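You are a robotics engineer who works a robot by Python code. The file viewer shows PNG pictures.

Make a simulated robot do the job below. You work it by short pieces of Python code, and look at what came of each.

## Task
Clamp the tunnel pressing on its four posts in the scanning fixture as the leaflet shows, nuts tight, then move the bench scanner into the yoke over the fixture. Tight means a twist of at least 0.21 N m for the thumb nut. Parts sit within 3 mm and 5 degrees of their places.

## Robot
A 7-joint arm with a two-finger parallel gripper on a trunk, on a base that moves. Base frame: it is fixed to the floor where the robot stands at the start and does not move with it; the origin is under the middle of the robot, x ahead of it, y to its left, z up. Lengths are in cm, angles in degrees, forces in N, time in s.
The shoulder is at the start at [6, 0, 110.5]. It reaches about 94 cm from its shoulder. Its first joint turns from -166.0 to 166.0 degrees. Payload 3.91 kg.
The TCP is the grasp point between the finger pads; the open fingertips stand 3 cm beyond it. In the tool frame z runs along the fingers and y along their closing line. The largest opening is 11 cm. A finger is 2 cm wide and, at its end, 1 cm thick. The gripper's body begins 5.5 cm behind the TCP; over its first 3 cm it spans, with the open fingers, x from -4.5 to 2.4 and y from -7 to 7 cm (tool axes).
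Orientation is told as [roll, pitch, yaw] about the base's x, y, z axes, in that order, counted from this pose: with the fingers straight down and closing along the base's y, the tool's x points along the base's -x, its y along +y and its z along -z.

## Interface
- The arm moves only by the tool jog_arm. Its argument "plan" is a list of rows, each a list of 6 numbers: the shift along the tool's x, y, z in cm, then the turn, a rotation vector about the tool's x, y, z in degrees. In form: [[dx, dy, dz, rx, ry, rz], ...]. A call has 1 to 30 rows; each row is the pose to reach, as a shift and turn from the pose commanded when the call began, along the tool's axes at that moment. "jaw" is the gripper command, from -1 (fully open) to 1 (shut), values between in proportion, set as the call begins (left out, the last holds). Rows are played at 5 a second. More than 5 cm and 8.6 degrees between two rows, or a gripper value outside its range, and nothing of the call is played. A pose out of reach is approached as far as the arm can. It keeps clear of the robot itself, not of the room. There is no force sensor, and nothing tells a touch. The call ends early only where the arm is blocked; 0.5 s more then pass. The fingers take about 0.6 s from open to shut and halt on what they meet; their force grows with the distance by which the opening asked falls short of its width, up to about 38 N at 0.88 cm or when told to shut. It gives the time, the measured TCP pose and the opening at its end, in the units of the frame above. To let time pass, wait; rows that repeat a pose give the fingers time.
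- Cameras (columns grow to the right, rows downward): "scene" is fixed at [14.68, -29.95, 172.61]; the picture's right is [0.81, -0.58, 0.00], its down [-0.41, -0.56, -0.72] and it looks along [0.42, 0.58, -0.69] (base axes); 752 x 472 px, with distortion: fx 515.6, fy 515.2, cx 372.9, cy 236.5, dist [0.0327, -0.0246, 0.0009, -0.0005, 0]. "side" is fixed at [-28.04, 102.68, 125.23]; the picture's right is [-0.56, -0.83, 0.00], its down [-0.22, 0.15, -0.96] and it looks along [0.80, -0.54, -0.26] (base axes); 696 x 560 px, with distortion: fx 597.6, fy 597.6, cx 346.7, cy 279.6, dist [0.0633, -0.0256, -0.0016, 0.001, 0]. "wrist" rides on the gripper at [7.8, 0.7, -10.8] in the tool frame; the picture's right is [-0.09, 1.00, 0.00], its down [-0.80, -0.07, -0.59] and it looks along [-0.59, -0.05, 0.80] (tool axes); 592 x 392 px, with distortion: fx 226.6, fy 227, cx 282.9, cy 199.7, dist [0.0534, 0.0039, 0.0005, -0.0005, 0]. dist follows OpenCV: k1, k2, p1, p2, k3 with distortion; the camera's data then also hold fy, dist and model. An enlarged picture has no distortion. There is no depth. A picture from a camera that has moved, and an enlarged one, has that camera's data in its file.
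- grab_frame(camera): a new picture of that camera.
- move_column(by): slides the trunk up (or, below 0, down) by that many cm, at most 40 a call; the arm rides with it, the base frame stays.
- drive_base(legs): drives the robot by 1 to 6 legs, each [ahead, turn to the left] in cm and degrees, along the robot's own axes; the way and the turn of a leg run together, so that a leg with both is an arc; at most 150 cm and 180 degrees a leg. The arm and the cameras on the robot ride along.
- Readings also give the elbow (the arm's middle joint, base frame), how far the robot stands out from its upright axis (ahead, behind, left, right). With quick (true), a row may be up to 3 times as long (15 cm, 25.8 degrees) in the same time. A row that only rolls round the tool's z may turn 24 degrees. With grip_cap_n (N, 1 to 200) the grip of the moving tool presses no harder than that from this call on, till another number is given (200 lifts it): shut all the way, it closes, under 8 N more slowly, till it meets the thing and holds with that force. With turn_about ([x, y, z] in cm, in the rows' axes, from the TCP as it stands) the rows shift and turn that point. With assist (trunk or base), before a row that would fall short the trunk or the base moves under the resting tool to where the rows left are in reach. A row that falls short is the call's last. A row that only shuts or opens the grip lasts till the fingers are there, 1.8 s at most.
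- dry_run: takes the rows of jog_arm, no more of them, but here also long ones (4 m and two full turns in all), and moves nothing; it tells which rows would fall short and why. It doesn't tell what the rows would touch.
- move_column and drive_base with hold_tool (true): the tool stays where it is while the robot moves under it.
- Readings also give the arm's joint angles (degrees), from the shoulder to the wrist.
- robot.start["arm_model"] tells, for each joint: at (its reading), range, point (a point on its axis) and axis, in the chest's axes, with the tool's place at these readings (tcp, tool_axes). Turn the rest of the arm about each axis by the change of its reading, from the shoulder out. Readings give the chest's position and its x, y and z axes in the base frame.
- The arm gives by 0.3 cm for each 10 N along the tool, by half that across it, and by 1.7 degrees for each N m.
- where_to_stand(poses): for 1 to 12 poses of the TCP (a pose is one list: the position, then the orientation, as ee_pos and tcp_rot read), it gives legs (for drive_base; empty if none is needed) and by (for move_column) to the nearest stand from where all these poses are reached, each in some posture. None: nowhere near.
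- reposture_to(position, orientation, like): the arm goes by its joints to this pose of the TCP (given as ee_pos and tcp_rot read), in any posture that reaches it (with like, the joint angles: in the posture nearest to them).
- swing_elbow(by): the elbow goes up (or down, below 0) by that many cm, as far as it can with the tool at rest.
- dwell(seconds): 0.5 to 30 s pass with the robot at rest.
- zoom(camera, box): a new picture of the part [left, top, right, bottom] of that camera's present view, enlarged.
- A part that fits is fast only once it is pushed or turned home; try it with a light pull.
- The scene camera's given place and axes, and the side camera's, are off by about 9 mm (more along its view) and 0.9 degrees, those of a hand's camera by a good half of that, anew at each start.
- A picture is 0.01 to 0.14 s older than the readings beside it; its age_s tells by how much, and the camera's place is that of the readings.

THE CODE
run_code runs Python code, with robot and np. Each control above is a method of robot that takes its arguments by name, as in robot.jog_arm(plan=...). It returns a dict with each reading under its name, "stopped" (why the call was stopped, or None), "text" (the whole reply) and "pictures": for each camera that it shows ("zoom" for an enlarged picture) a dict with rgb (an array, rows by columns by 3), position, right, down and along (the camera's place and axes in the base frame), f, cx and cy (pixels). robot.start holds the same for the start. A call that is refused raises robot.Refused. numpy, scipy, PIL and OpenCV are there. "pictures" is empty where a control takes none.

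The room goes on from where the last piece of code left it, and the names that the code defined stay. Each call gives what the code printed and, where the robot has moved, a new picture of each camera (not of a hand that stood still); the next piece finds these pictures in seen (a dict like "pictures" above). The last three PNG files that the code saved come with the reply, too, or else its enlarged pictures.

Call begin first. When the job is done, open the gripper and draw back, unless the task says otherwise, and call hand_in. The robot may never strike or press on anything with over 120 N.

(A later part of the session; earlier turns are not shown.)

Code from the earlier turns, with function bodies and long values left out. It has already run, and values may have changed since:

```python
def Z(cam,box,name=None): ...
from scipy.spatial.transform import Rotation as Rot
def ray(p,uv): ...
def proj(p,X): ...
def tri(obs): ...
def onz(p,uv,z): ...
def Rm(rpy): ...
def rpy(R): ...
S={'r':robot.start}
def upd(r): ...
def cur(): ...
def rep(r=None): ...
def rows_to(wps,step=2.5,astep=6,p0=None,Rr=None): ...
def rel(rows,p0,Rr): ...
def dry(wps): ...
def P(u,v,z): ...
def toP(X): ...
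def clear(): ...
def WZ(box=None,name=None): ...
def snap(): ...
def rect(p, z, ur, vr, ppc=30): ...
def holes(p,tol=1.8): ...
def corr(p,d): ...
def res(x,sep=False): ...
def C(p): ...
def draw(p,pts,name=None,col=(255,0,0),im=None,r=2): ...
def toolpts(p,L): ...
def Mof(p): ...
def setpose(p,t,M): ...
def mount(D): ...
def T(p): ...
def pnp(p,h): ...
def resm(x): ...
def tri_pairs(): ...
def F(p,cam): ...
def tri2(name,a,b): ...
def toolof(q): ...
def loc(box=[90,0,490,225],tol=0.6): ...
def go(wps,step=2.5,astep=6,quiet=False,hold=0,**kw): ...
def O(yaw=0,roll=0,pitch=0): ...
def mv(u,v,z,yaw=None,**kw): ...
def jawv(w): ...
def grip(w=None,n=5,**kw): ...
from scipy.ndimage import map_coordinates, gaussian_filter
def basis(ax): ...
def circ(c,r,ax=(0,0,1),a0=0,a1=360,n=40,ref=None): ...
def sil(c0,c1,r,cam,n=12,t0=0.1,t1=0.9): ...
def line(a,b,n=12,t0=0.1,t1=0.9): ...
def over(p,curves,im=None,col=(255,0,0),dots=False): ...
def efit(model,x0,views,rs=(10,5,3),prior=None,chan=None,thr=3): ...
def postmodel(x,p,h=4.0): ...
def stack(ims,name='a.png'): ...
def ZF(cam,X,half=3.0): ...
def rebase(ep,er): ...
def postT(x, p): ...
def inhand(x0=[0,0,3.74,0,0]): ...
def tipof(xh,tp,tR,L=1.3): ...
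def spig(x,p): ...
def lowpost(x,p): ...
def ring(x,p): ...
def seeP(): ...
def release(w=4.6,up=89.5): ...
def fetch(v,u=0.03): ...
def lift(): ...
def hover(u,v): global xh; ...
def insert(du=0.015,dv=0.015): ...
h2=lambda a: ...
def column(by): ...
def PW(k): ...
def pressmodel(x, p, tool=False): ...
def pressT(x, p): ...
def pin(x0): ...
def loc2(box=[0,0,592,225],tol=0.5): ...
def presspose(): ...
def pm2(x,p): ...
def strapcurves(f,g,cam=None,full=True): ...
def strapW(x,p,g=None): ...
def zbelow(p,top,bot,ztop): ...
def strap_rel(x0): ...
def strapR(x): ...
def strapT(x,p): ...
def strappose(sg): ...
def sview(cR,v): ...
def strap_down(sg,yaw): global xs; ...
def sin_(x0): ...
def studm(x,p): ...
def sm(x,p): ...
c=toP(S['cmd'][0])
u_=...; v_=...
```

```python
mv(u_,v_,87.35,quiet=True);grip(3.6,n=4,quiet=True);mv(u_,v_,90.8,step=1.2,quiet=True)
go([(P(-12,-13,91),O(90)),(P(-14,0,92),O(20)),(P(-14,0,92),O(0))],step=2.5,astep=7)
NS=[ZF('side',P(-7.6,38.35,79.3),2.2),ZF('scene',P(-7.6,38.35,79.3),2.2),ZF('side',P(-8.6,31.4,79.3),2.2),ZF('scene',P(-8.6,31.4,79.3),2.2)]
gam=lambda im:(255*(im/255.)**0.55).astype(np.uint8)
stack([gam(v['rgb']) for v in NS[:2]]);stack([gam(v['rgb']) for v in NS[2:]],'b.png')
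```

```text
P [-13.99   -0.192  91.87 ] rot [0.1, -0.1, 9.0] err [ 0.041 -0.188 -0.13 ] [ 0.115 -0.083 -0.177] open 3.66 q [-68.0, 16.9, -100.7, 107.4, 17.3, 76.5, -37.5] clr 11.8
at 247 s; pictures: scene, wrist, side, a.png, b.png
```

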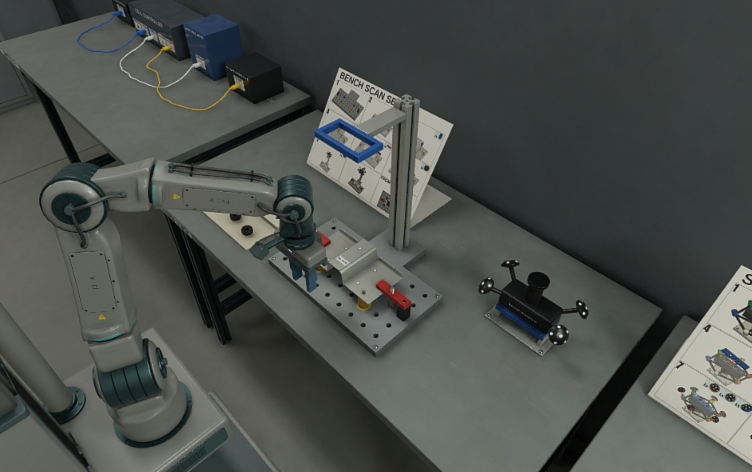

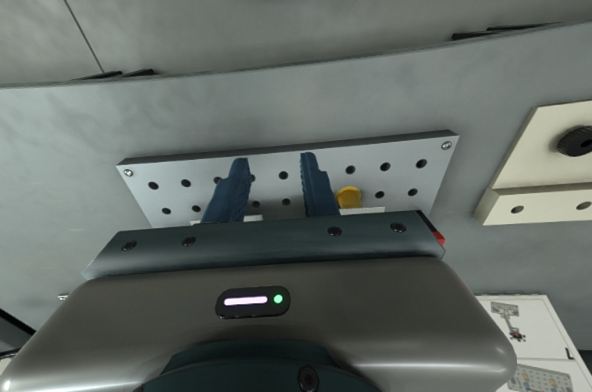

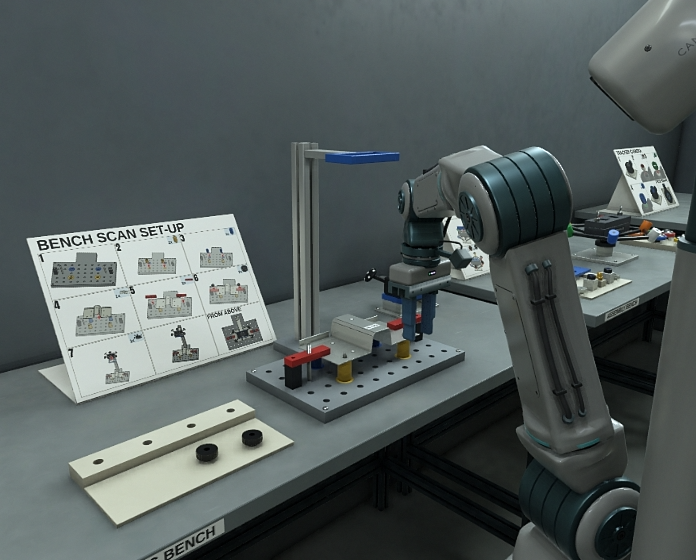

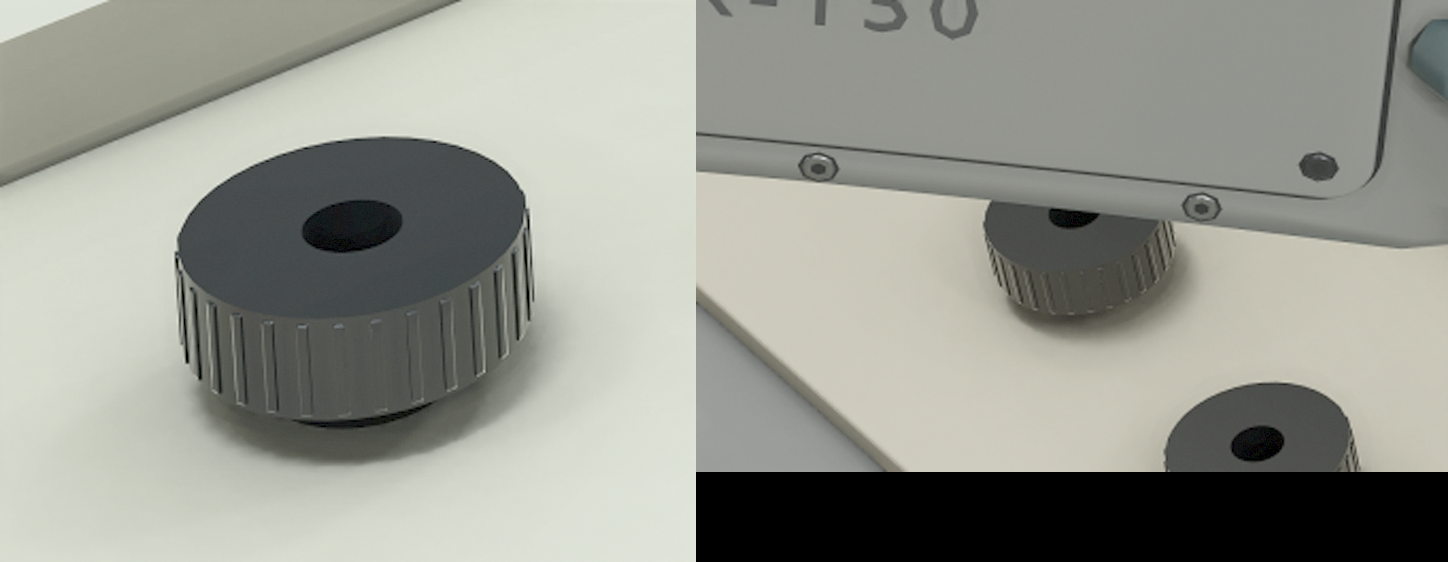

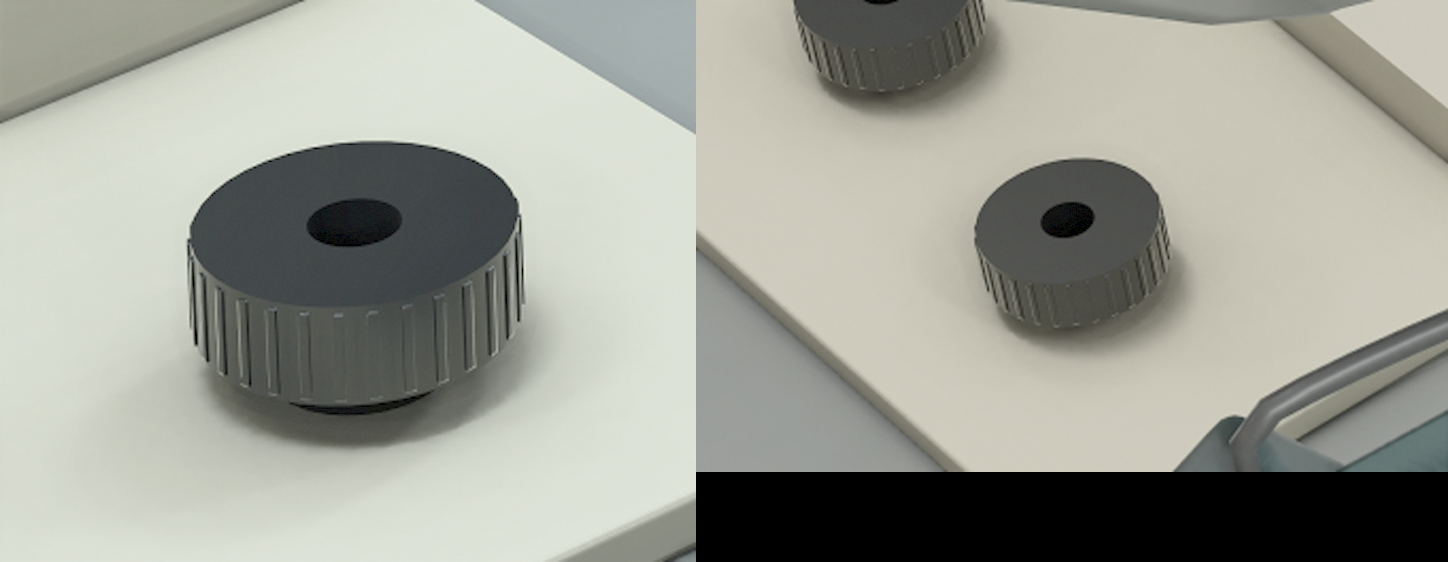

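```python
def nutW(x,p,r=None,hk=1.0):
    t=P(*x[:3]);r=x[3] if r is None else r;cam=p['position']
    return [circ(t,r,a0=100,a1=260,n=30,ref=cam),circ(t,0.43,n=24),circ(t,r,a0=-70,a1=70,n=24,ref=cam)]
gch=lambda im:255*(im/255.)**0.5
xn2,e,n=efit(nutW,[-8.64,31.41,80.0,1.5],NS[2:],rs=(14,6,3),chan=gch,thr=1.5);print(xn2,e,n)
xn1,e,n=efit(nutW,[-7.58,38.35,80.0,xn2[3]],NS[:1],rs=(14,6,3),chan=gch,thr=1.5,prior=[1,1,1e-4,1e-3]);print(xn1,e,n)
print('knurl bottom',zbelow(NS[2],(345,306),(348,403),xn2[2]))
go([(P(-13,20,91),O(0)),(P(xn2[0]-0.08,xn2[1],86),O(0))],step=3,jaw=jawv(4.6),hold=1)
def nut_rel(x0):
    pw=C(WZ([235,110,325,200]))
    x,e,n=efit(lambda x,p:nutW(x,p,xn2[3]),x0[:3],[pw],rs=(14,6,3),prior=[1,1,1e-3],chan=gch,thr=1.5);t=toP(toolof(pw)[0])
    print('nut-tool',x[:3]-t,round(e,2),n);return x,x[:3]-t,pw
x,d,pw=nut_rel(xn2)
c=toP(S['cmd'][0]);mv(c[0]+d[0],c[1]+d[1],83.4,step=1);x,d,pw=nut_rel(xn2)
c=toP(S['cmd'][0]);mv(c[0]+d[0],c[1]+d[1],81.9,step=0.4);x,d,pw=nut_rel(xn2)
stack([over(dict(pw,rgb=gam(pw['rgb'])),nutW(x,pw,xn2[3]),dots=True),ZF('side',P(*xn2[:3]),3)['rgb']])
```

```text
[-8.655 31.401 79.991  1.493] 0.23179433691886217 154
[-7.596 38.347 80.     1.493] 0.24123429389168222 82
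knurl bottom 79.00052671876753
P [-8.632 31.276 86.1  ] rot [0.1, -0.1, 9.0] err [ 0.121 -0.107  0.1  ] [ 0.115 -0.083 -0.177] open 4.57 q [-84.5, 41.0, -89.2, 101.1, 41.8, 81.1, -12.5] clr 27.9
nut-tool [ 0.024  0.081 -5.992] 0.26 81
P [-8.716 31.32  83.36 ] rot [0.1, -0.1, 8.9] err [ 0.02 -0.16 -0.04] [ 0.114 -0.083 -0.277] open 4.57 q [-84.0, 42.6, -87.6, 103.8, 43.9, 78.2, -13.9] clr 29.1
nut-tool [ 0.058  0.025 -3.412] 0.25 81
P [-8.658 31.554 81.89 ] rot [0.1, -0.1, 9.0] err [-0.013  0.046 -0.01 ] [ 0.115 -0.083 -0.177] open 4.57 q [-83.4, 43.3, -86.1, 105.1, 44.8, 76.5, -14.6] clr 30.0
nut-tool [-0.014 -0.037 -1.956] 0.28 79
at 252 s; pictures: scene, wrist, side, a.png
```

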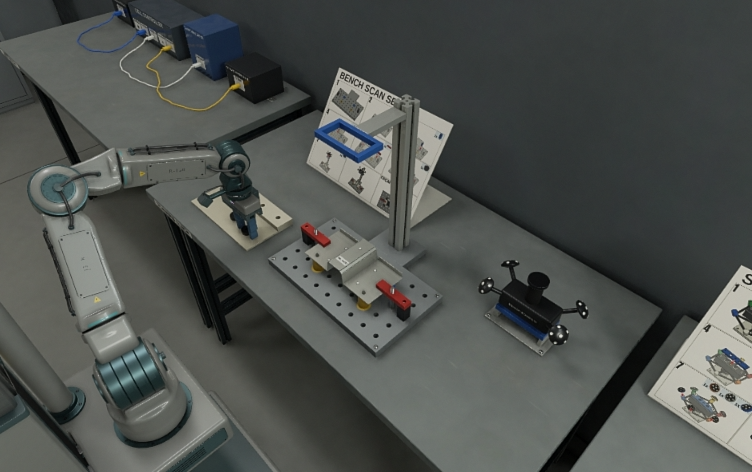

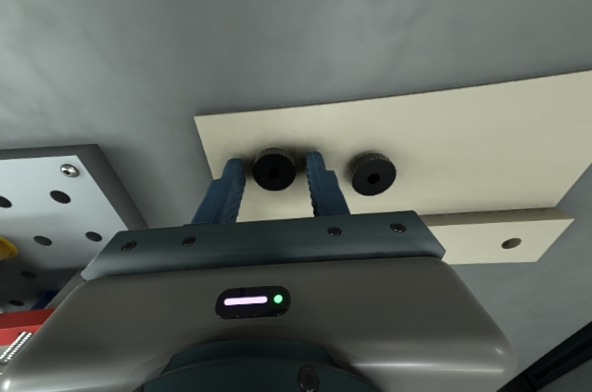

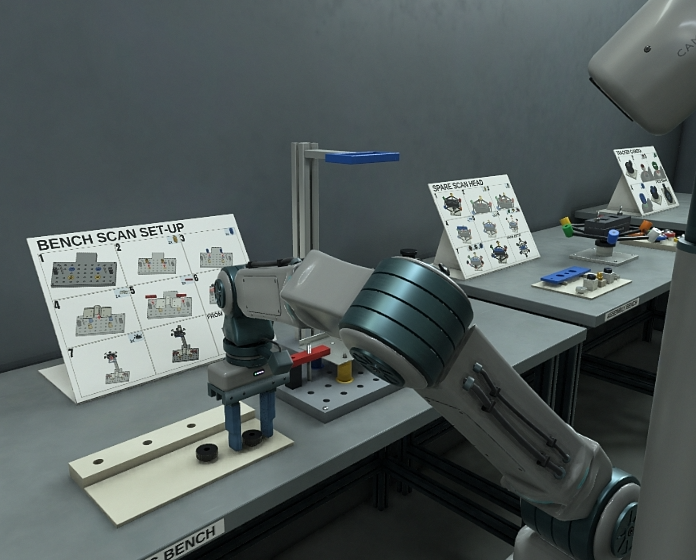

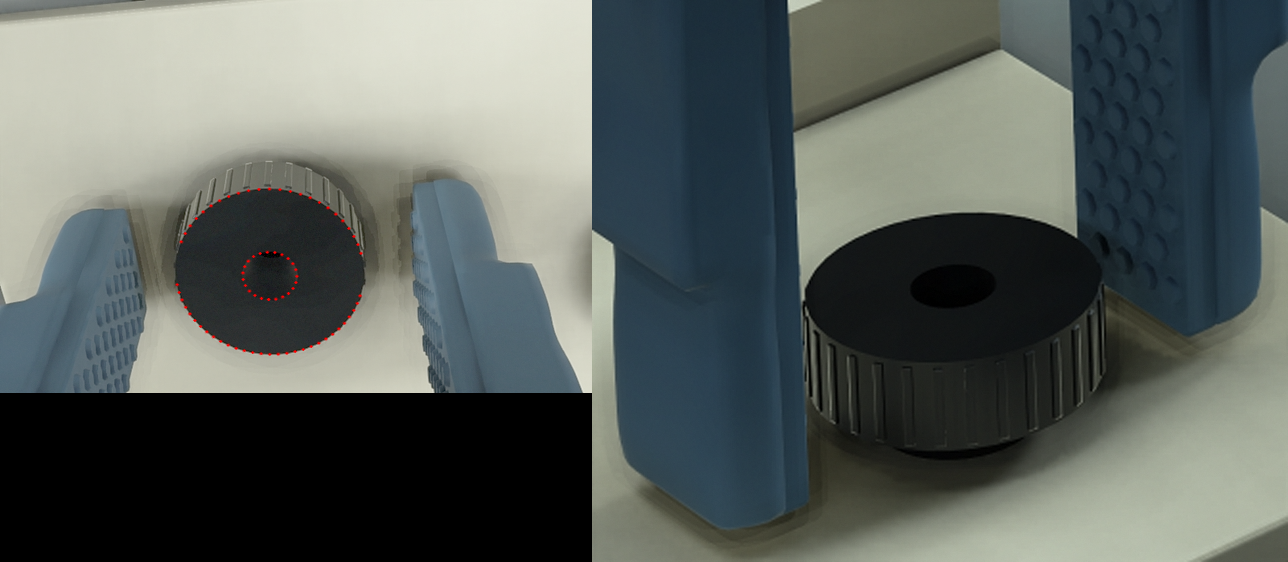

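```python
grip(n=6,grip_cap_n=20)
c=toP(S['cmd'][0]);mv(c[0],c[1],85,step=0.8,quiet=True);mv(-8,24,91.2,0)
r=upd(robot.swing_elbow(by=10));print(r['text'])
def nutT(x,p):
    t=np.array(x[:3]);ax=np.array([x[3],x[4],-1.]);cam=p['position'];r=1.493
    return [circ(t,r,ax,a0=115,a1=245,n=30,ref=cam),circ(t,0.43,ax,n=24),circ(t,r,ax,a0=-65,a1=65,n=24,ref=cam)]
def nin(z=1.95,pz=0.02,x0=(0,0),pt=0.005):
    p=T(WZ([245,135,305,200]));x,e,n=efit(nutT,[x0[0],x0[1],z,0,0],[p],rs=(16,7,3),prior=[1,1,pz,pt,pt],chan=gch,thr=1.2);print('nut in hand',x,round(e,2),n);return x,p
xn,p=nin()
stack([over(dict(p,rgb=gam(p['rgb'])),nutT(xn,p),dots=True)])
```

```text
P [-8.617 31.557 81.87 ] rot [0.0, -0.1, 9.0] err [ 0.027  0.056 -0.03 ] [ 0.016 -0.099 -0.177] open 2.92 q [-83.4, 43.3, -86.0, 105.0, 44.8, 76.4, -14.5] clr 30.0
P [-7.882 23.882 91.18 ] rot [0.1, 0.0, 9.0] err [ 0.135 -0.098 -0.02 ] [ 0.099  0.016 -0.177] open 2.92 q [-79.8, 35.3, -93.4, 98.3, 35.4, 85.2, -18.0] clr 19.2
clock: 258.2
ee_pos: [47.55, 61.1, 91.19]
tcp_rot: [0.1, -0.1, 8.9]
opening: 2.92
joint angles: [-67.7, 13.3, -60.7, 98.3, 12.0, 75.3, 4.4]
elbow: [13.8, 52.02, 117.03]
out of reach, approached as far as the arm can: row 1
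trunk travel left (down, up): [-25.0, 36.0]
robot x, y, heading: [2.0, 41.99, 8.8]
stands out: [52.2, 25.5, 26.6, 25.8]
chest position: [2.37, 41.89, 80.38]
chest axes: [[0.9881, 0.1539, -0.0001], [-0.1539, 0.9881, 0.0001], [0.0001, -0.0001, 1.0]]
nut in hand [ 0.122 -0.002  1.882 -0.     0.002] 0.27 83
at 258 s; pictures: scene, wrist, side, a.png
```

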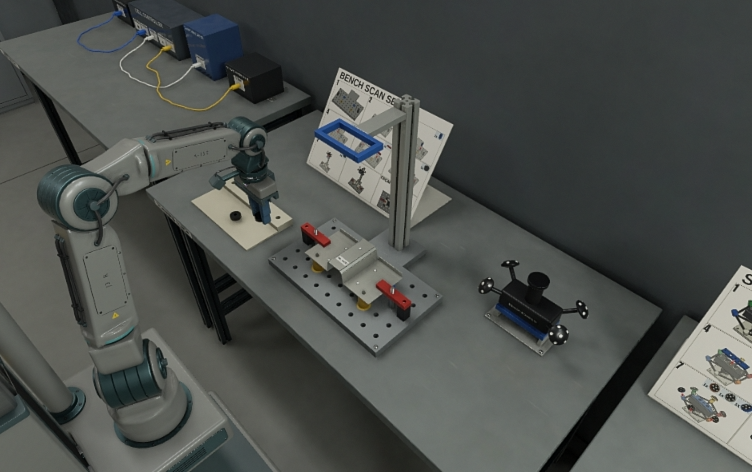

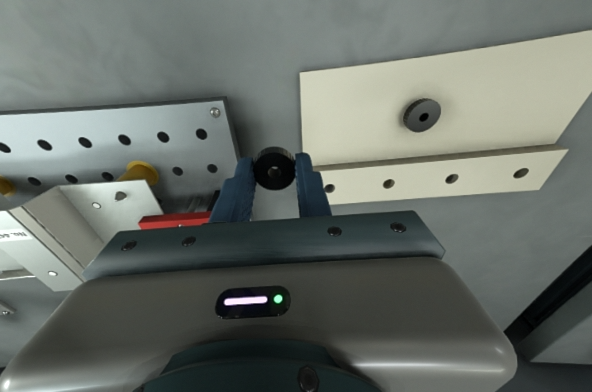

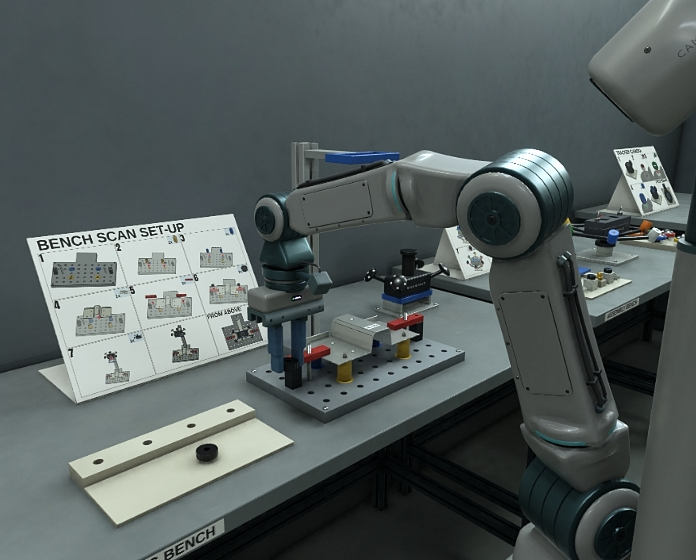

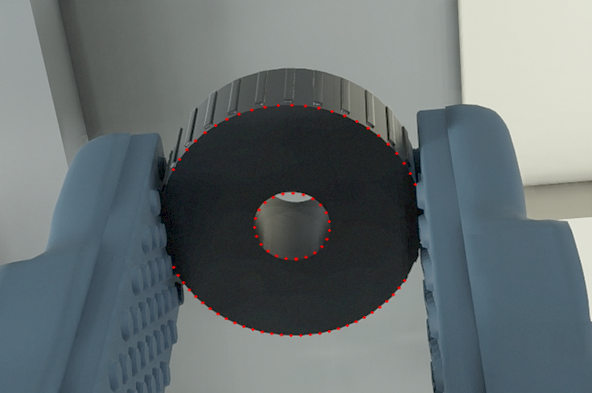

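```python
def Rz(a): return Rot.from_euler('z',a,degrees=True).as_matrix()
def at(u,v,z,yaw,e=None):
    # tool pose with the point e (tool xy) on the vertical through u,v
    e=np.zeros(2) if e is None else e;R=O(yaw);return P(u,v,z)-R@np.array([e[0],e[1],0]),R
go([(P(-4,18,91.3),O(60)),at(-0.08,13,91.2,125,xn),at(-0.08,13,90.9,125,xn)],step=2,astep=7,hold=1)
def nutpose(verbose=True):
    q,hh=loc2([0,0,592,225]);tp,tR=toolof(q);c=toP(tp+tR@xn[:3])
    yw=(rpy(tR)[2]-rpy(S['cmd'][1])[2]+180)%360-180
    if verbose: print(len(hh),'tool',toP(tp),'cmd',toP(S['cmd'][0]),'nut top',c,'tilt',rpy(tR)[:2],'yaw lag',round(yw,2))
    return c,q
c,q=nutpose()
def nutfix(c,show=True):
    vs=ZF('side',P(c[0],c[1],c[2]-0.7),2.4);vc=ZF('scene',P(c[0],c[1],c[2]-0.7),2.4)
    return vs,vc
vs,vc=nutfix(c)
stack([over(dict(v,rgb=gam(v['rgb'])),nutW(c,v,1.493)+sil(P(0,13,85.3),P(0,13,87.4),0.4,v['position']),dots=True) for v in (vs,vc)])
```

```text
P [ 0.028 12.9   90.78 ] rot [0.1, -0.1, 134.2] err [ 0.209 -0.168 -0.12 ] [0.002 0.141 0.023] open 2.92 q [-28.6, 19.9, -36.2, 86.2, 11.9, 77.9, -133.8] clr 9.1
7 tool [ 0.049 12.927 90.881] cmd [-0.151 13.099 90.9  ] nut top [ 0.114 12.829 88.998] tilt [ 0.14  -0.144] yaw lag 0.0
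at 263 s; pictures: scene, wrist, side, a.png
```

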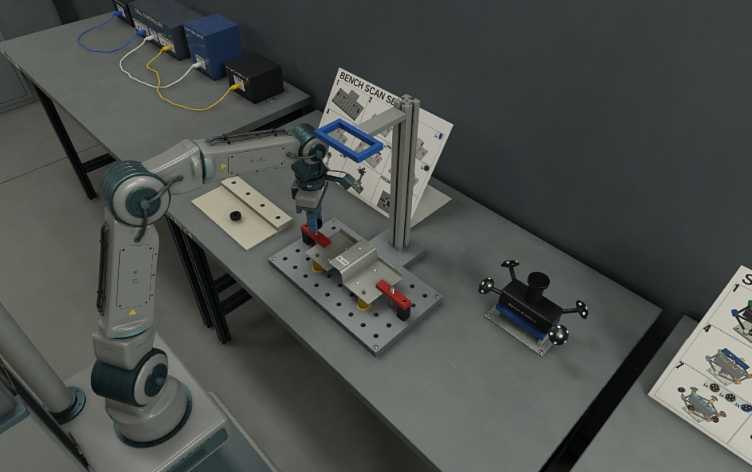

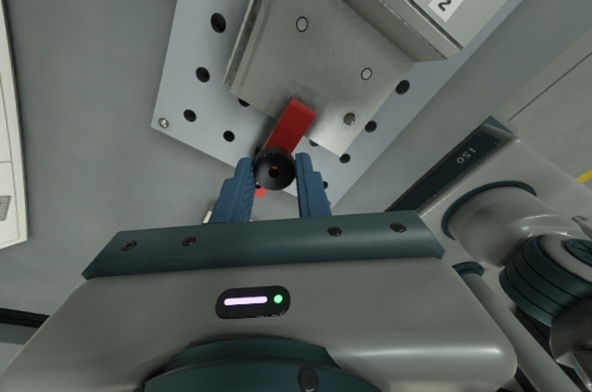

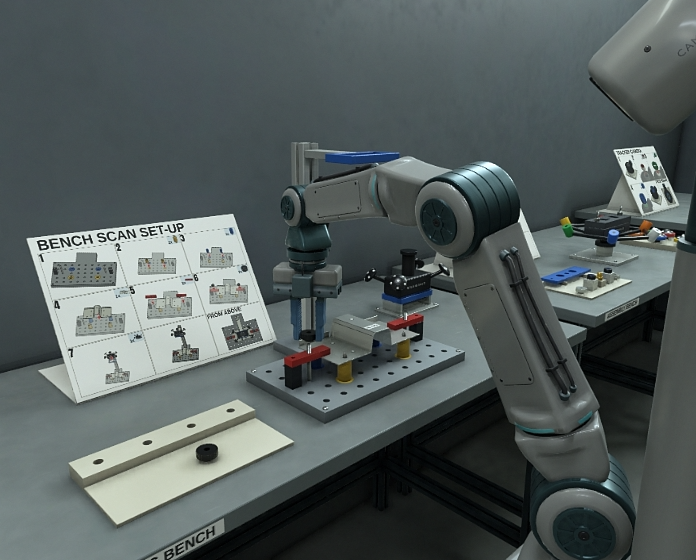

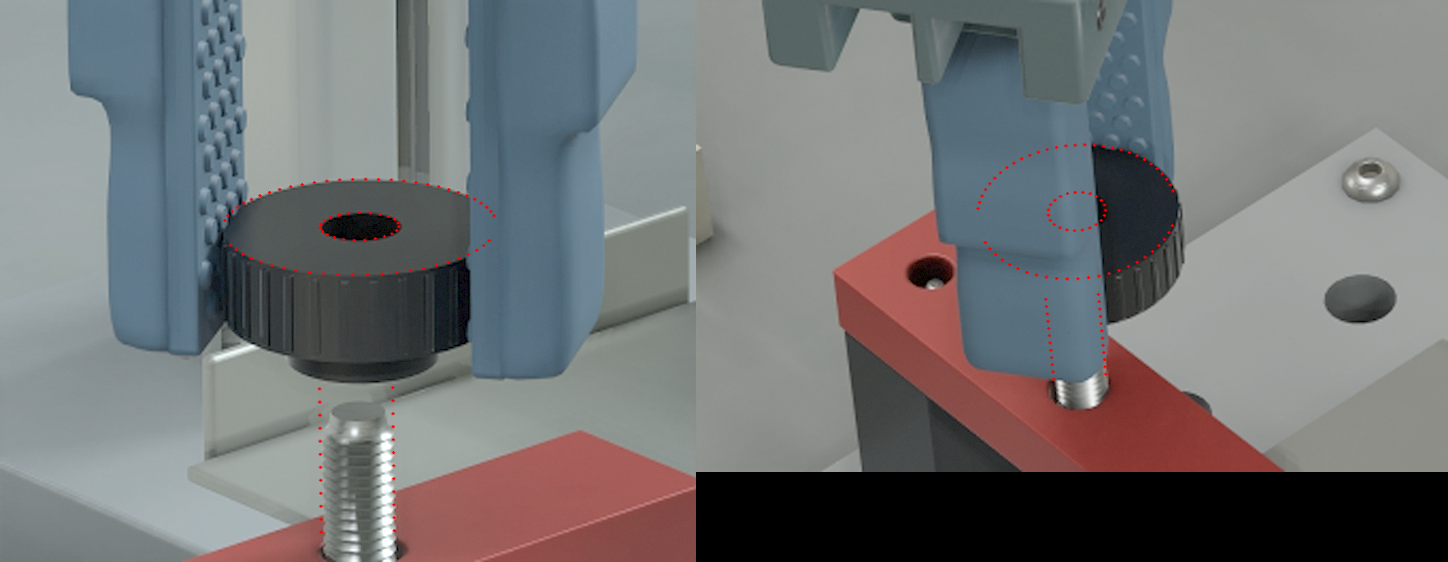

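```python
N=dict(u=-0.08,v=13.0,z=90.9,yaw=125.0,sv=13.0)
def nmv(du=0,dv=0,z=None,yaw=None,**kw):
    N['u']+=du;N['v']+=dv
    if z is not None:N['z']=z
    if yaw is not None:N['yaw']=yaw
    kw.setdefault('quiet',True)
    return go([at(N['u'],N['v'],N['z'],N['yaw'],xn)],**kw)
def centre(zs,tol=0.035):
    for z in zs:
        c,q=nutpose();dd=np.array([0,N['sv']])-c[:2]
        if np.abs(dd).max()<tol: break
        nmv(*(0.8*dd),z=z)
centre([90.8,90.7,90.6])
for z in (90.4,90.2,90.0,89.8):
    nmv(z=z,step=0.2);c,q=nutpose()
    if toolof(q)[0][2]-z>0.12: print('contact');break
xn2_,p=nin(xn[2],0.05,xn[:2],0.02)
vs,vc=nutfix(c)
stack([gam(p['rgb'])]+[over(dict(v,rgb=gam(v['rgb'])),nutW(c,v,1.493),dots=True) for v in (vs,)])
```

```text
7 tool [ 0.049 12.927 90.88 ] cmd [-0.151 13.099 90.9  ] nut top [ 0.114 12.829 88.998] tilt [ 0.138 -0.145] yaw lag 0.01
7 tool [-0.023 13.014 90.856] cmd [-0.242 13.236 90.8  ] nut top [ 0.043 12.916 88.973] tilt [ 0.097 -0.137] yaw lag -0.11
7 tool [-0.087 13.137 90.706] cmd [-0.276 13.303 90.7  ] nut top [-0.023 13.04  88.824] tilt [ 0.135 -0.172] yaw lag -0.12
7 tool [-0.065 13.111 90.364] cmd [-0.258 13.271 90.4  ] nut top [ 0.002 13.014 88.482] tilt [ 0.04  -0.133] yaw lag -0.14
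7 tool [-0.137 13.059 90.163] cmd [-0.258 13.271 90.2  ] nut top [-0.07  12.963 88.28 ] tilt [ 0.045 -0.154] yaw lag -0.12
7 tool [-0.082 13.107 89.994] cmd [-0.258 13.271 90.   ] nut top [-0.016 13.014 88.111] tilt [ 0.021 -0.25 ] yaw lag -0.12
7 tool [-0.081 13.137 89.746] cmd [-0.258 13.271 89.8  ] nut top [-0.013 13.041 87.864] tilt [ 0.015 -0.124] yaw lag -0.11
nut in hand [ 0.125 -0.002  1.875  0.001  0.004] 0.27 83
at 266 s; pictures: scene, wrist, side, a.png
```

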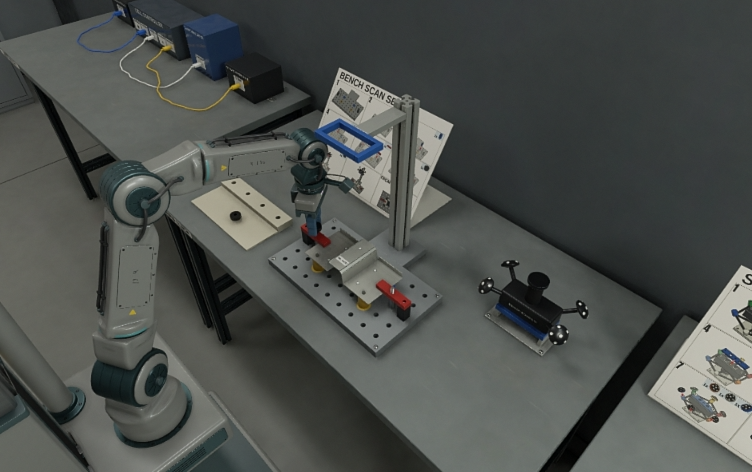

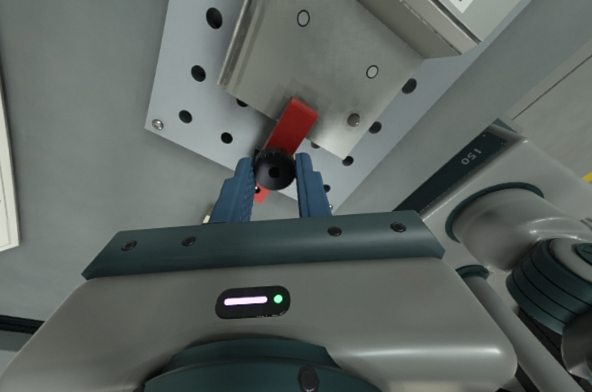

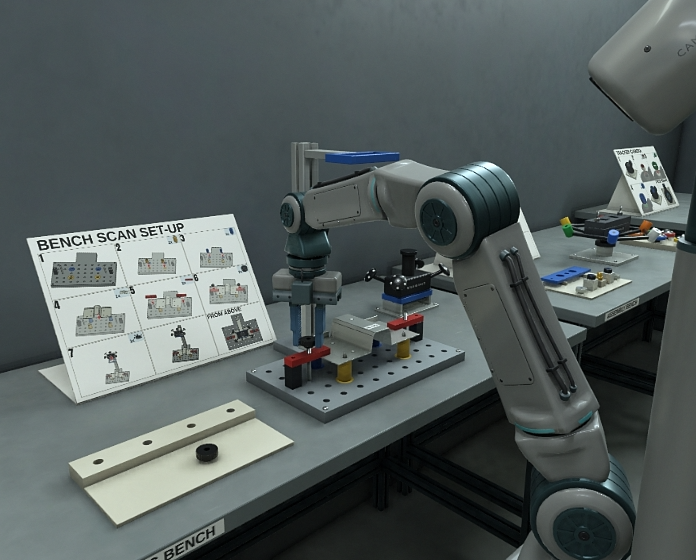

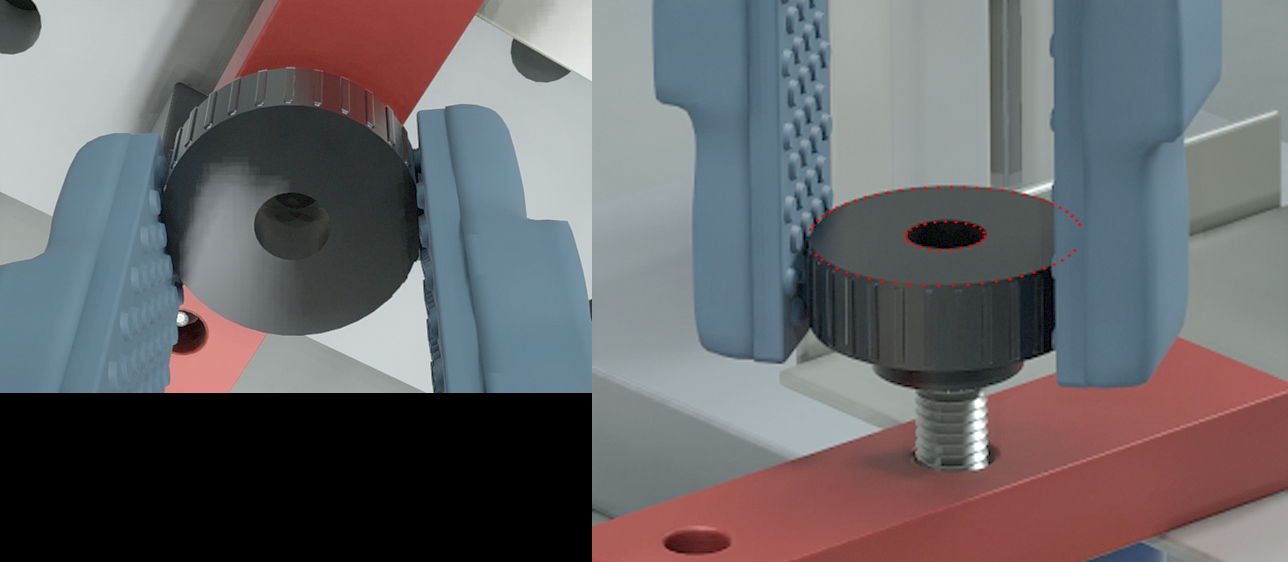

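```python
for z in (89.65,89.5,89.35,89.2,89.05,88.9):
    nmv(z=z,step=0.2);c,q=nutpose()
    if toolof(q)[0][2]-z>0.1: print('contact');break
xn2_,p=nin(xn[2],0.05,xn[:2],0.02)
vs,vc=nutfix(c)
stack([gam(p['rgb'])]+[over(dict(v,rgb=gam(v['rgb'])),nutW(c,v,1.493),dots=True) for v in (vs,)])
```

```text
7 tool [-0.126 13.063 89.629] cmd [-0.258 13.271 89.65 ] nut top [-0.059 12.968 87.746] tilt [ 0.015 -0.171] yaw lag -0.11
5 tool [-0.137 13.082 89.5  ] cmd [-0.258 13.271 89.5  ] nut top [-0.067 12.982 87.618] tilt [ 0.043 -0.008] yaw lag -0.13
4 tool [-0.084 13.109 89.372] cmd [-0.258 13.271 89.35 ] nut top [-0.018 13.011 87.489] tilt [ 0.105 -0.118] yaw lag -0.14
4 tool [-0.079 13.109 89.228] cmd [-0.258 13.271 89.2  ] nut top [-0.015 13.011 87.346] tilt [ 0.156 -0.157] yaw lag -0.1
4 tool [-0.084 13.107 89.225] cmd [-0.258 13.271 89.05 ] nut top [-0.019 13.009 87.343] tilt [ 0.133 -0.131] yaw lag -0.09
contact
nut in hand [ 0.137  0.001  1.871 -0.002  0.006] 0.25 79
at 269 s; pictures: scene, wrist, side, a.png
```

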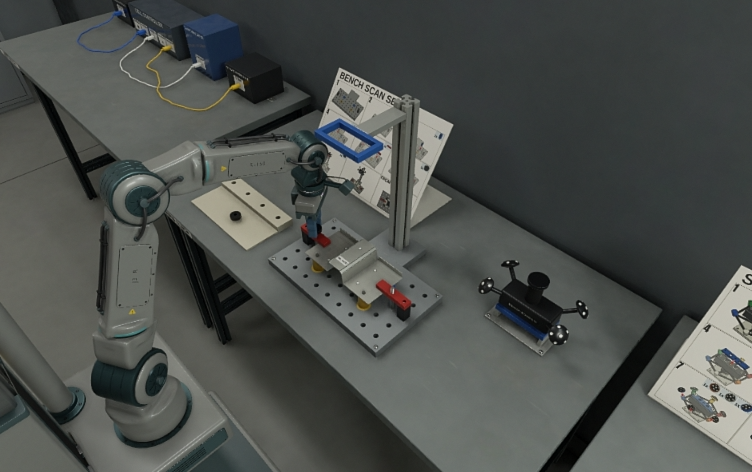

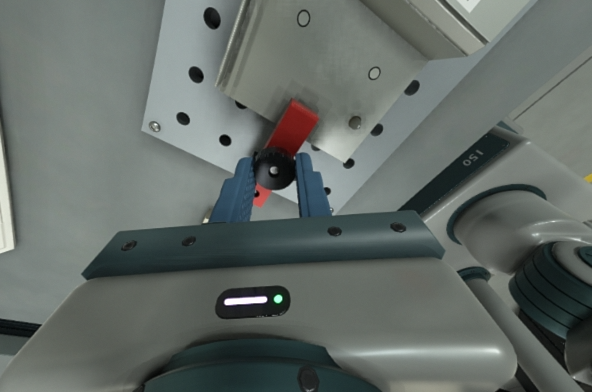

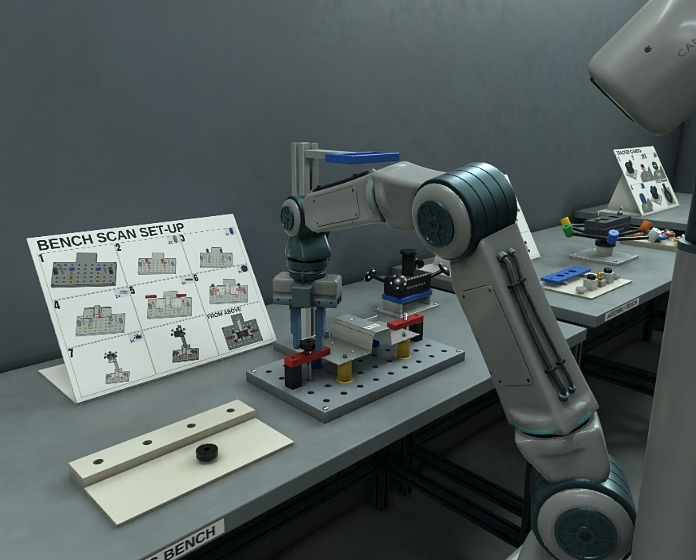

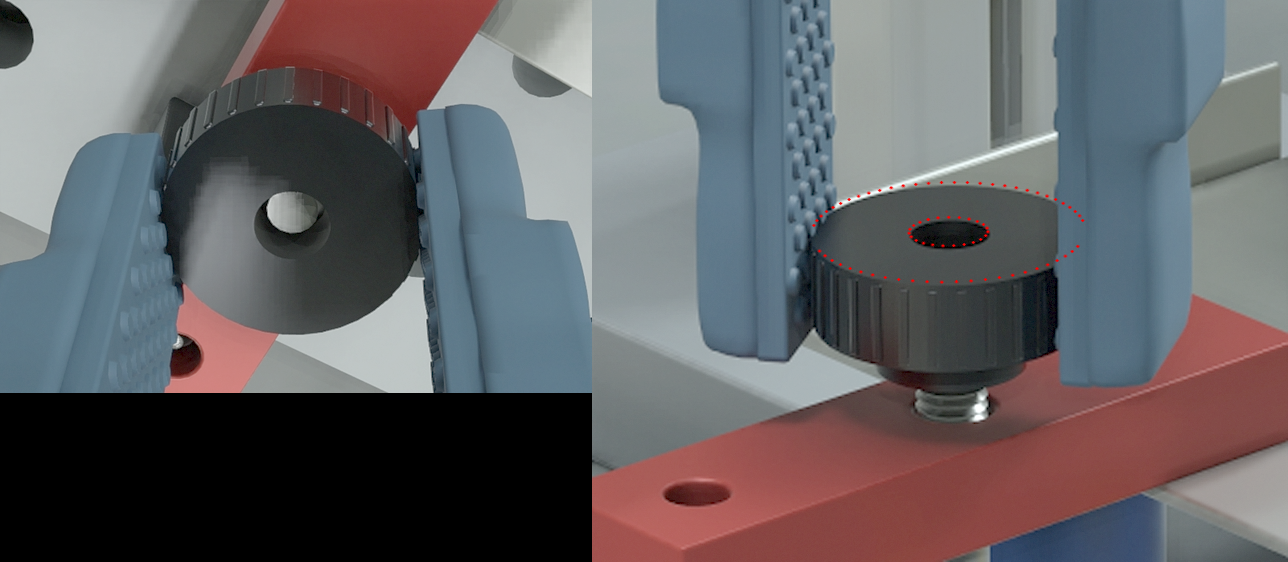

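```python
def turn(dy,dz=0.0,step=8.0,**kw):
    n=int(np.ceil(abs(dy)/step));w=[at(N['u'],N['v'],N['z']+dz*i/n,N['yaw']+dy*i/n,xn) for i in range(1,n+1)]
    N['z']+=dz;N['yaw']+=dy
    return go(w,astep=8.5,quiet=True,**kw)
def lagr(): return round((S['r']['tcp_rot'][2]-rpy(S['cmd'][1])[2]+180)%360-180,2)
for k in range(6):
    turn(-45,-0.016);c,q=nutpose();print('   yaw',N['yaw'],'q7',S['r']['joint angles'],'lag by reading',lagr())
xn2_,p=nin(xn[2],0.05,xn[:2],0.02)
vs,vc=nutfix(c)
stack([gam(p['rgb'])]+[over(dict(v,rgb=gam(v['rgb'])),nutW(c,v,1.493),dots=True) for v in (vs,vc)])
```

```text
5 tool [-0.007 13.147 89.192] cmd [-0.167 13.292 89.034] nut top [-0.02  13.031 87.309] tilt [-0.161 -0.177] yaw lag -0.02
   yaw 80.0 q7 [-35.9, 22.4, -46.1, 88.6, 16.6, 75.9, -92.4] lag by reading 0.02
5 tool [ 0.083 13.104 89.163] cmd [-0.087 13.243 89.018] nut top [ 0.002 13.037 87.28 ] tilt [-0.218 -0.522] yaw lag -0.16
   yaw 35.0 q7 [-41.8, 25.3, -55.8, 88.7, 21.6, 76.7, -51.4] lag by reading -0.18
9 tool [ 0.087 12.996 89.141] cmd [-0.066 13.152 89.002] nut top [-0.017 13.019 87.258] tilt [ 0.188 -0.472] yaw lag -0.24
   yaw -10.0 q7 [-47.1, 30.1, -66.7, 88.6, 28.2, 79.4, -11.9] lag by reading -0.18
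11 tool [ 0.017 12.984 89.127] cmd [-0.115 13.073 88.986] nut top [-0.038 13.082 87.244] tilt [ 0.367 -0.319] yaw lag -0.25
   yaw -55.0 q7 [-50.9, 36.1, -76.8, 88.8, 35.4, 82.9, 27.3] lag by reading -0.28
9 tool [-0.016 12.959 89.109] cmd [-0.206 13.051 88.97 ] nut top [ 0.018 13.08  87.227] tilt [0.407 0.107] yaw lag 0.09
   yaw -100.0 q7 [-52.7, 43.7, -86.7, 89.0, 43.9, 88.2, 65.4] lag by reading 0.22
12 tool [-0.023 12.956 89.089] cmd [-0.286 13.101 88.954] nut top [ 0.083 13.031 87.207] tilt [0.023 0.23 ] yaw lag -0.12
   yaw -145.0 q7 [-52.6, 50.9, -94.5, 89.1, 51.2, 94.0, 105.3] lag by reading -0.08
nut in hand [ 0.013 -0.003  1.863  0.008  0.   ] 0.2 81
at 278 s; pictures: scene, wrist, side, a.png
```

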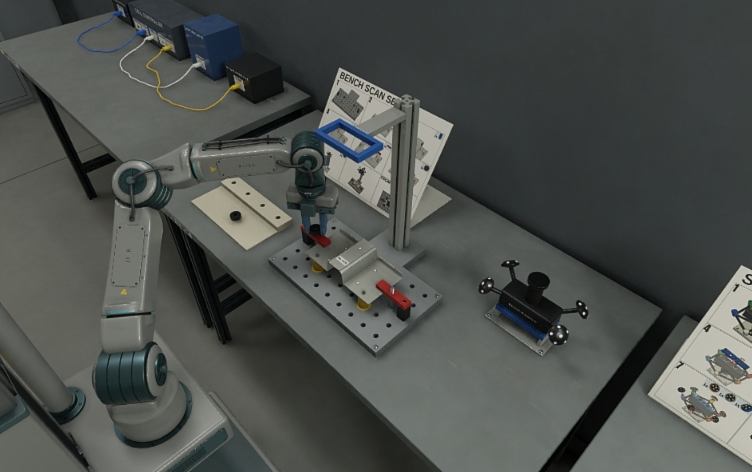

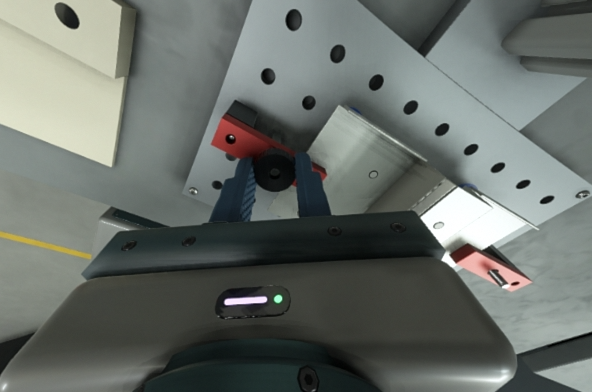

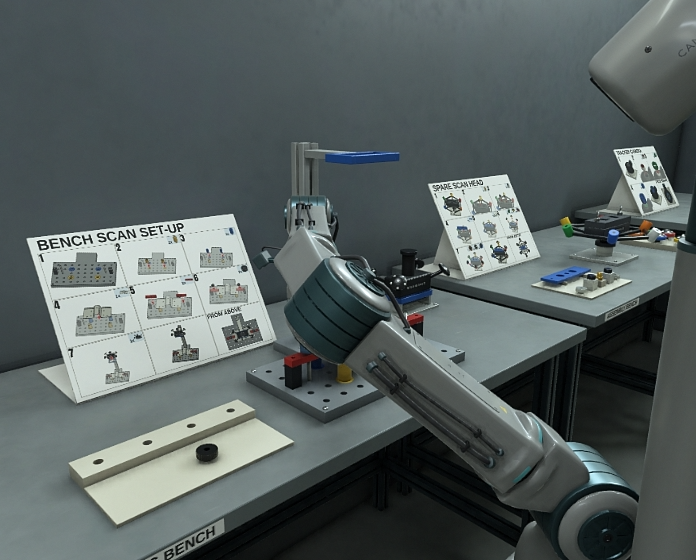

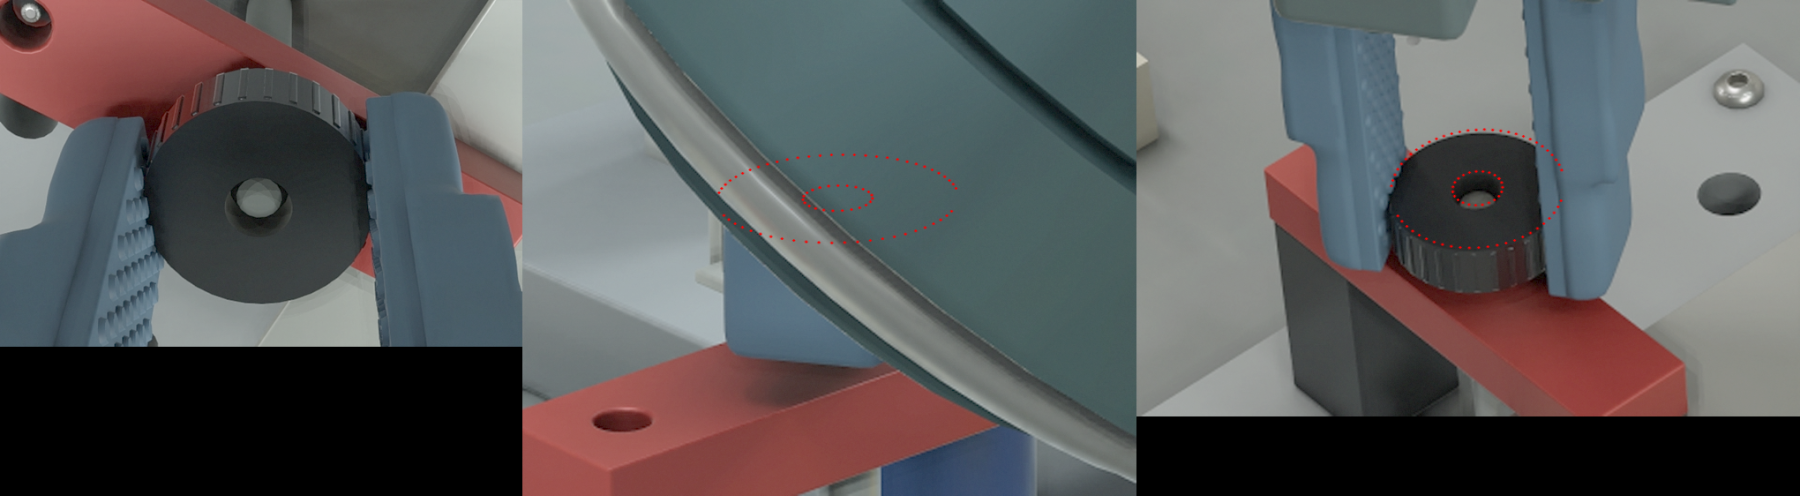

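```python
xn=xn2_.copy();print(S['r']['elbow'])
nmv(z=89.3);c,q=nutpose();xn2_,p=nin(xn[2],0.05,xn[:2],0.02)
nmv(z=89.08);c,q=nutpose()
stack([gam(p['rgb'])])
```

```text
[25.19, 66.71, 104.67]
12 tool [-0.02  12.956 89.082] cmd [-0.196 13.161 89.3  ] nut top [-0.007 12.969 87.22 ] tilt [0.008 0.142] yaw lag -0.18
nut in hand [ 0.023 -0.002  1.846  0.006 -0.001] 0.24 82
12 tool [-0.026 12.957 89.08 ] cmd [-0.196 13.161 89.08 ] nut top [-0.011 12.97  87.217] tilt [0.065 0.197] yaw lag -0.17
at 279 s; pictures: scene, wrist, side, a.png
```

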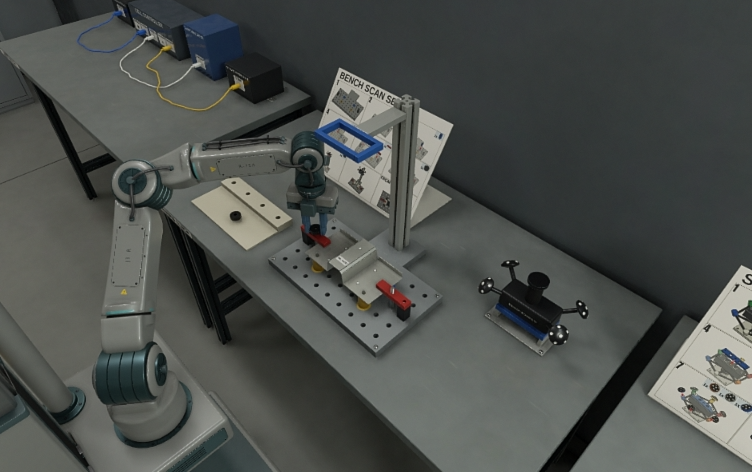

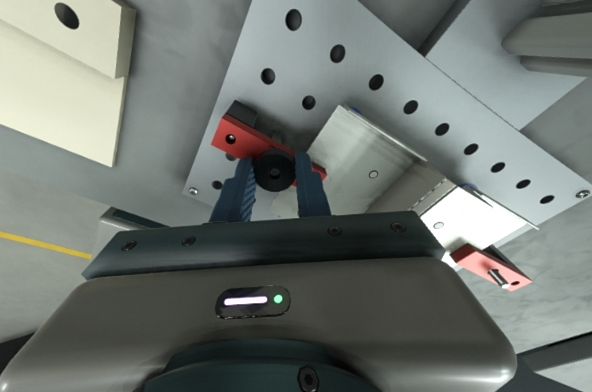

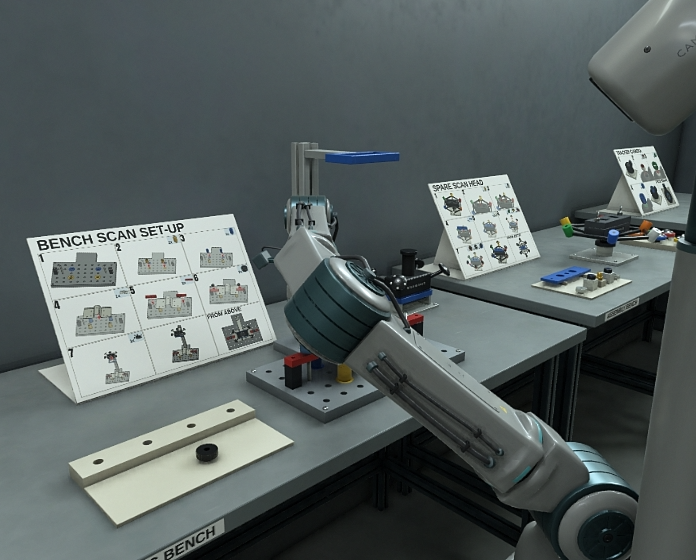

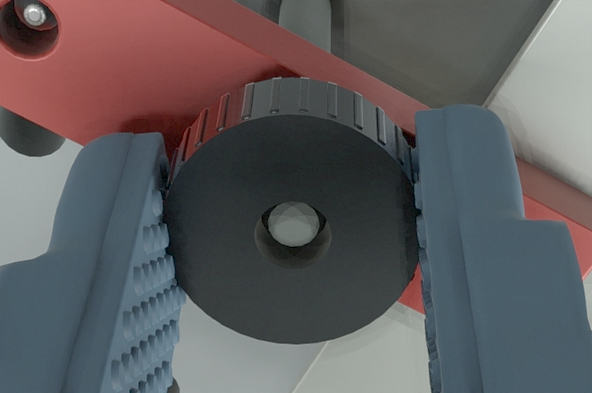

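```python
def ribs(p,x,NR_=30):
    th=np.radians(np.arange(-48,48,0.25));im=gch(p['rgb'].astype(float)).mean(2);acc=0
    for dz in np.linspace(0.25,0.75,7):
        uv=proj(p,np.stack([x[0]+1.51*np.cos(th),x[1]+1.51*np.sin(th),np.full_like(th,x[2]+dz)],1))
        acc=acc+map_coordinates(im,[uv[:,1],uv[:,0]],order=1)
    g=np.abs(np.gradient(gaussian_filter(acc,1)));g=np.sqrt(g);g-=gaussian_filter(g,30)
    z=(g*np.hanning(len(th))*np.exp(1j*NR_*th)).sum();return np.degrees(np.angle(z))/NR_,abs(z)
print([(k,round(ribs(p,xn2_,k)[1])) for k in (24,28,30,32,36)])
def state(tag=''):
    global xn2_
    c,q=nutpose(False);tp,tR=toolof(q)
    p=T(WZ([245,135,305,200]));x,e,n=efit(nutT,[xn2_[0],xn2_[1],xn2_[2],0,0],[p],rs=(16,7,3),prior=[1,1,0.05,0.005,0.005],chan=gch,thr=1.2);xn2_=x
    lag=(rpy(tR)[2]-rpy(S['cmd'][1])[2]+180)%360-180
    print(tag,'yaw %.1f'%N['yaw'],'tool',toP(tp),'cmdz %.2f'%N['z'],'nut',toP(tp+tR@x[:3]),'inh',x[:3],'lag %.2f (%.2f)'%(lag,lagr()),'rib %.1f'%ribs(p,x)[0],'q3,q7',S['r']['joint angles'][2],S['r']['joint angles'][6],'op',S['r']['opening'])
    return tp,lag,p
def rewind(to=125,cap=12,z=None):
    global xn,xn2_
    grip(4.2,n=2,quiet=True);xn=np.array([0,0,1.85,0,0.])
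    nmv(z=z)
    n=int(np.ceil(abs(to-N['yaw'])/20));w=[at(N['u'],N['v'],N['z'],N['yaw']+(to-N['yaw'])*i/n) for i in range(1,n+1)];N['yaw']=to
    go(w,astep=21,quiet=True,hold=1)
    c,q=nutpose(False);dd=np.array([0,N['sv']])-toP(toolof(q)[0])[:2];print('off',dd,'elbow',S['r']['elbow'])
    xn2_=np.array([0,0,1.85,0,0.])
    grip(n=6,quiet=True,grip_cap_n=cap)
N['u'],N['v']=-0.15,13.15
rewind(z=89.05);tp,lag,p=state('gripped')
for k in range(5):
    turn(-55,-0.025);tp,lag,p=state()
stack([gam(p['rgb']),gam(ZF('scene',P(0,13,86.3),2.4)['rgb'])])
```

```text
[(24, 16), (28, 107), (30, 132), (32, 103), (36, 29)]
off [-0.042  0.099] elbow [22.17, 50.65, 115.25]
gripped yaw 125.0 tool [ 0.041 12.928 88.993] cmdz 89.05 nut [-0.021 13.01  87.241] inh [-0.101 -0.     1.753] lag 0.02 (0.02) rib 4.9 q3,q7 -35.7 -134.1 op 2.86
 yaw 70.0 tool [-0.05  12.943 88.972] cmdz 89.02 nut [-0.013 13.032 87.226] inh [-0.097 -0.002  1.746] lag -0.24 (-0.38) rib 3.9 q3,q7 -48.1 -83.0 op 2.86
 yaw 15.0 tool [-0.087 13.001 88.959] cmdz 89.00 nut [ 0.008 13.026 87.211] inh [-0.098 -0.001  1.748] lag -0.21 (-0.18) rib 4.5 q3,q7 -60.5 -33.7 op 2.86
 yaw -40.0 tool [-0.056 13.074 88.936] cmdz 88.97 nut [ 0.01  13.014 87.202] inh [-0.089 -0.001  1.735] lag -0.41 (-0.48) rib 4.4 q3,q7 -72.9 14.7 op 2.86
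 yaw -95.0 tool [ 0.039 13.081 88.927] cmdz 88.95 nut [ 0.03  13.004 87.204] inh [-0.08   0.001  1.723] lag -0.28 (-0.28) rib 4.0 q3,q7 -85.2 61.6 op 2.86
 yaw -150.0 tool [ 0.066 13.018 88.888] cmdz 88.92 nut [-0.001 12.979 87.155] inh [-0.085  0.002  1.732] lag -0.29 (-0.28) rib 3.9 q3,q7 -95.2 110.0 op 2.86
at 295 s; pictures: scene, wrist, side, a.png
```

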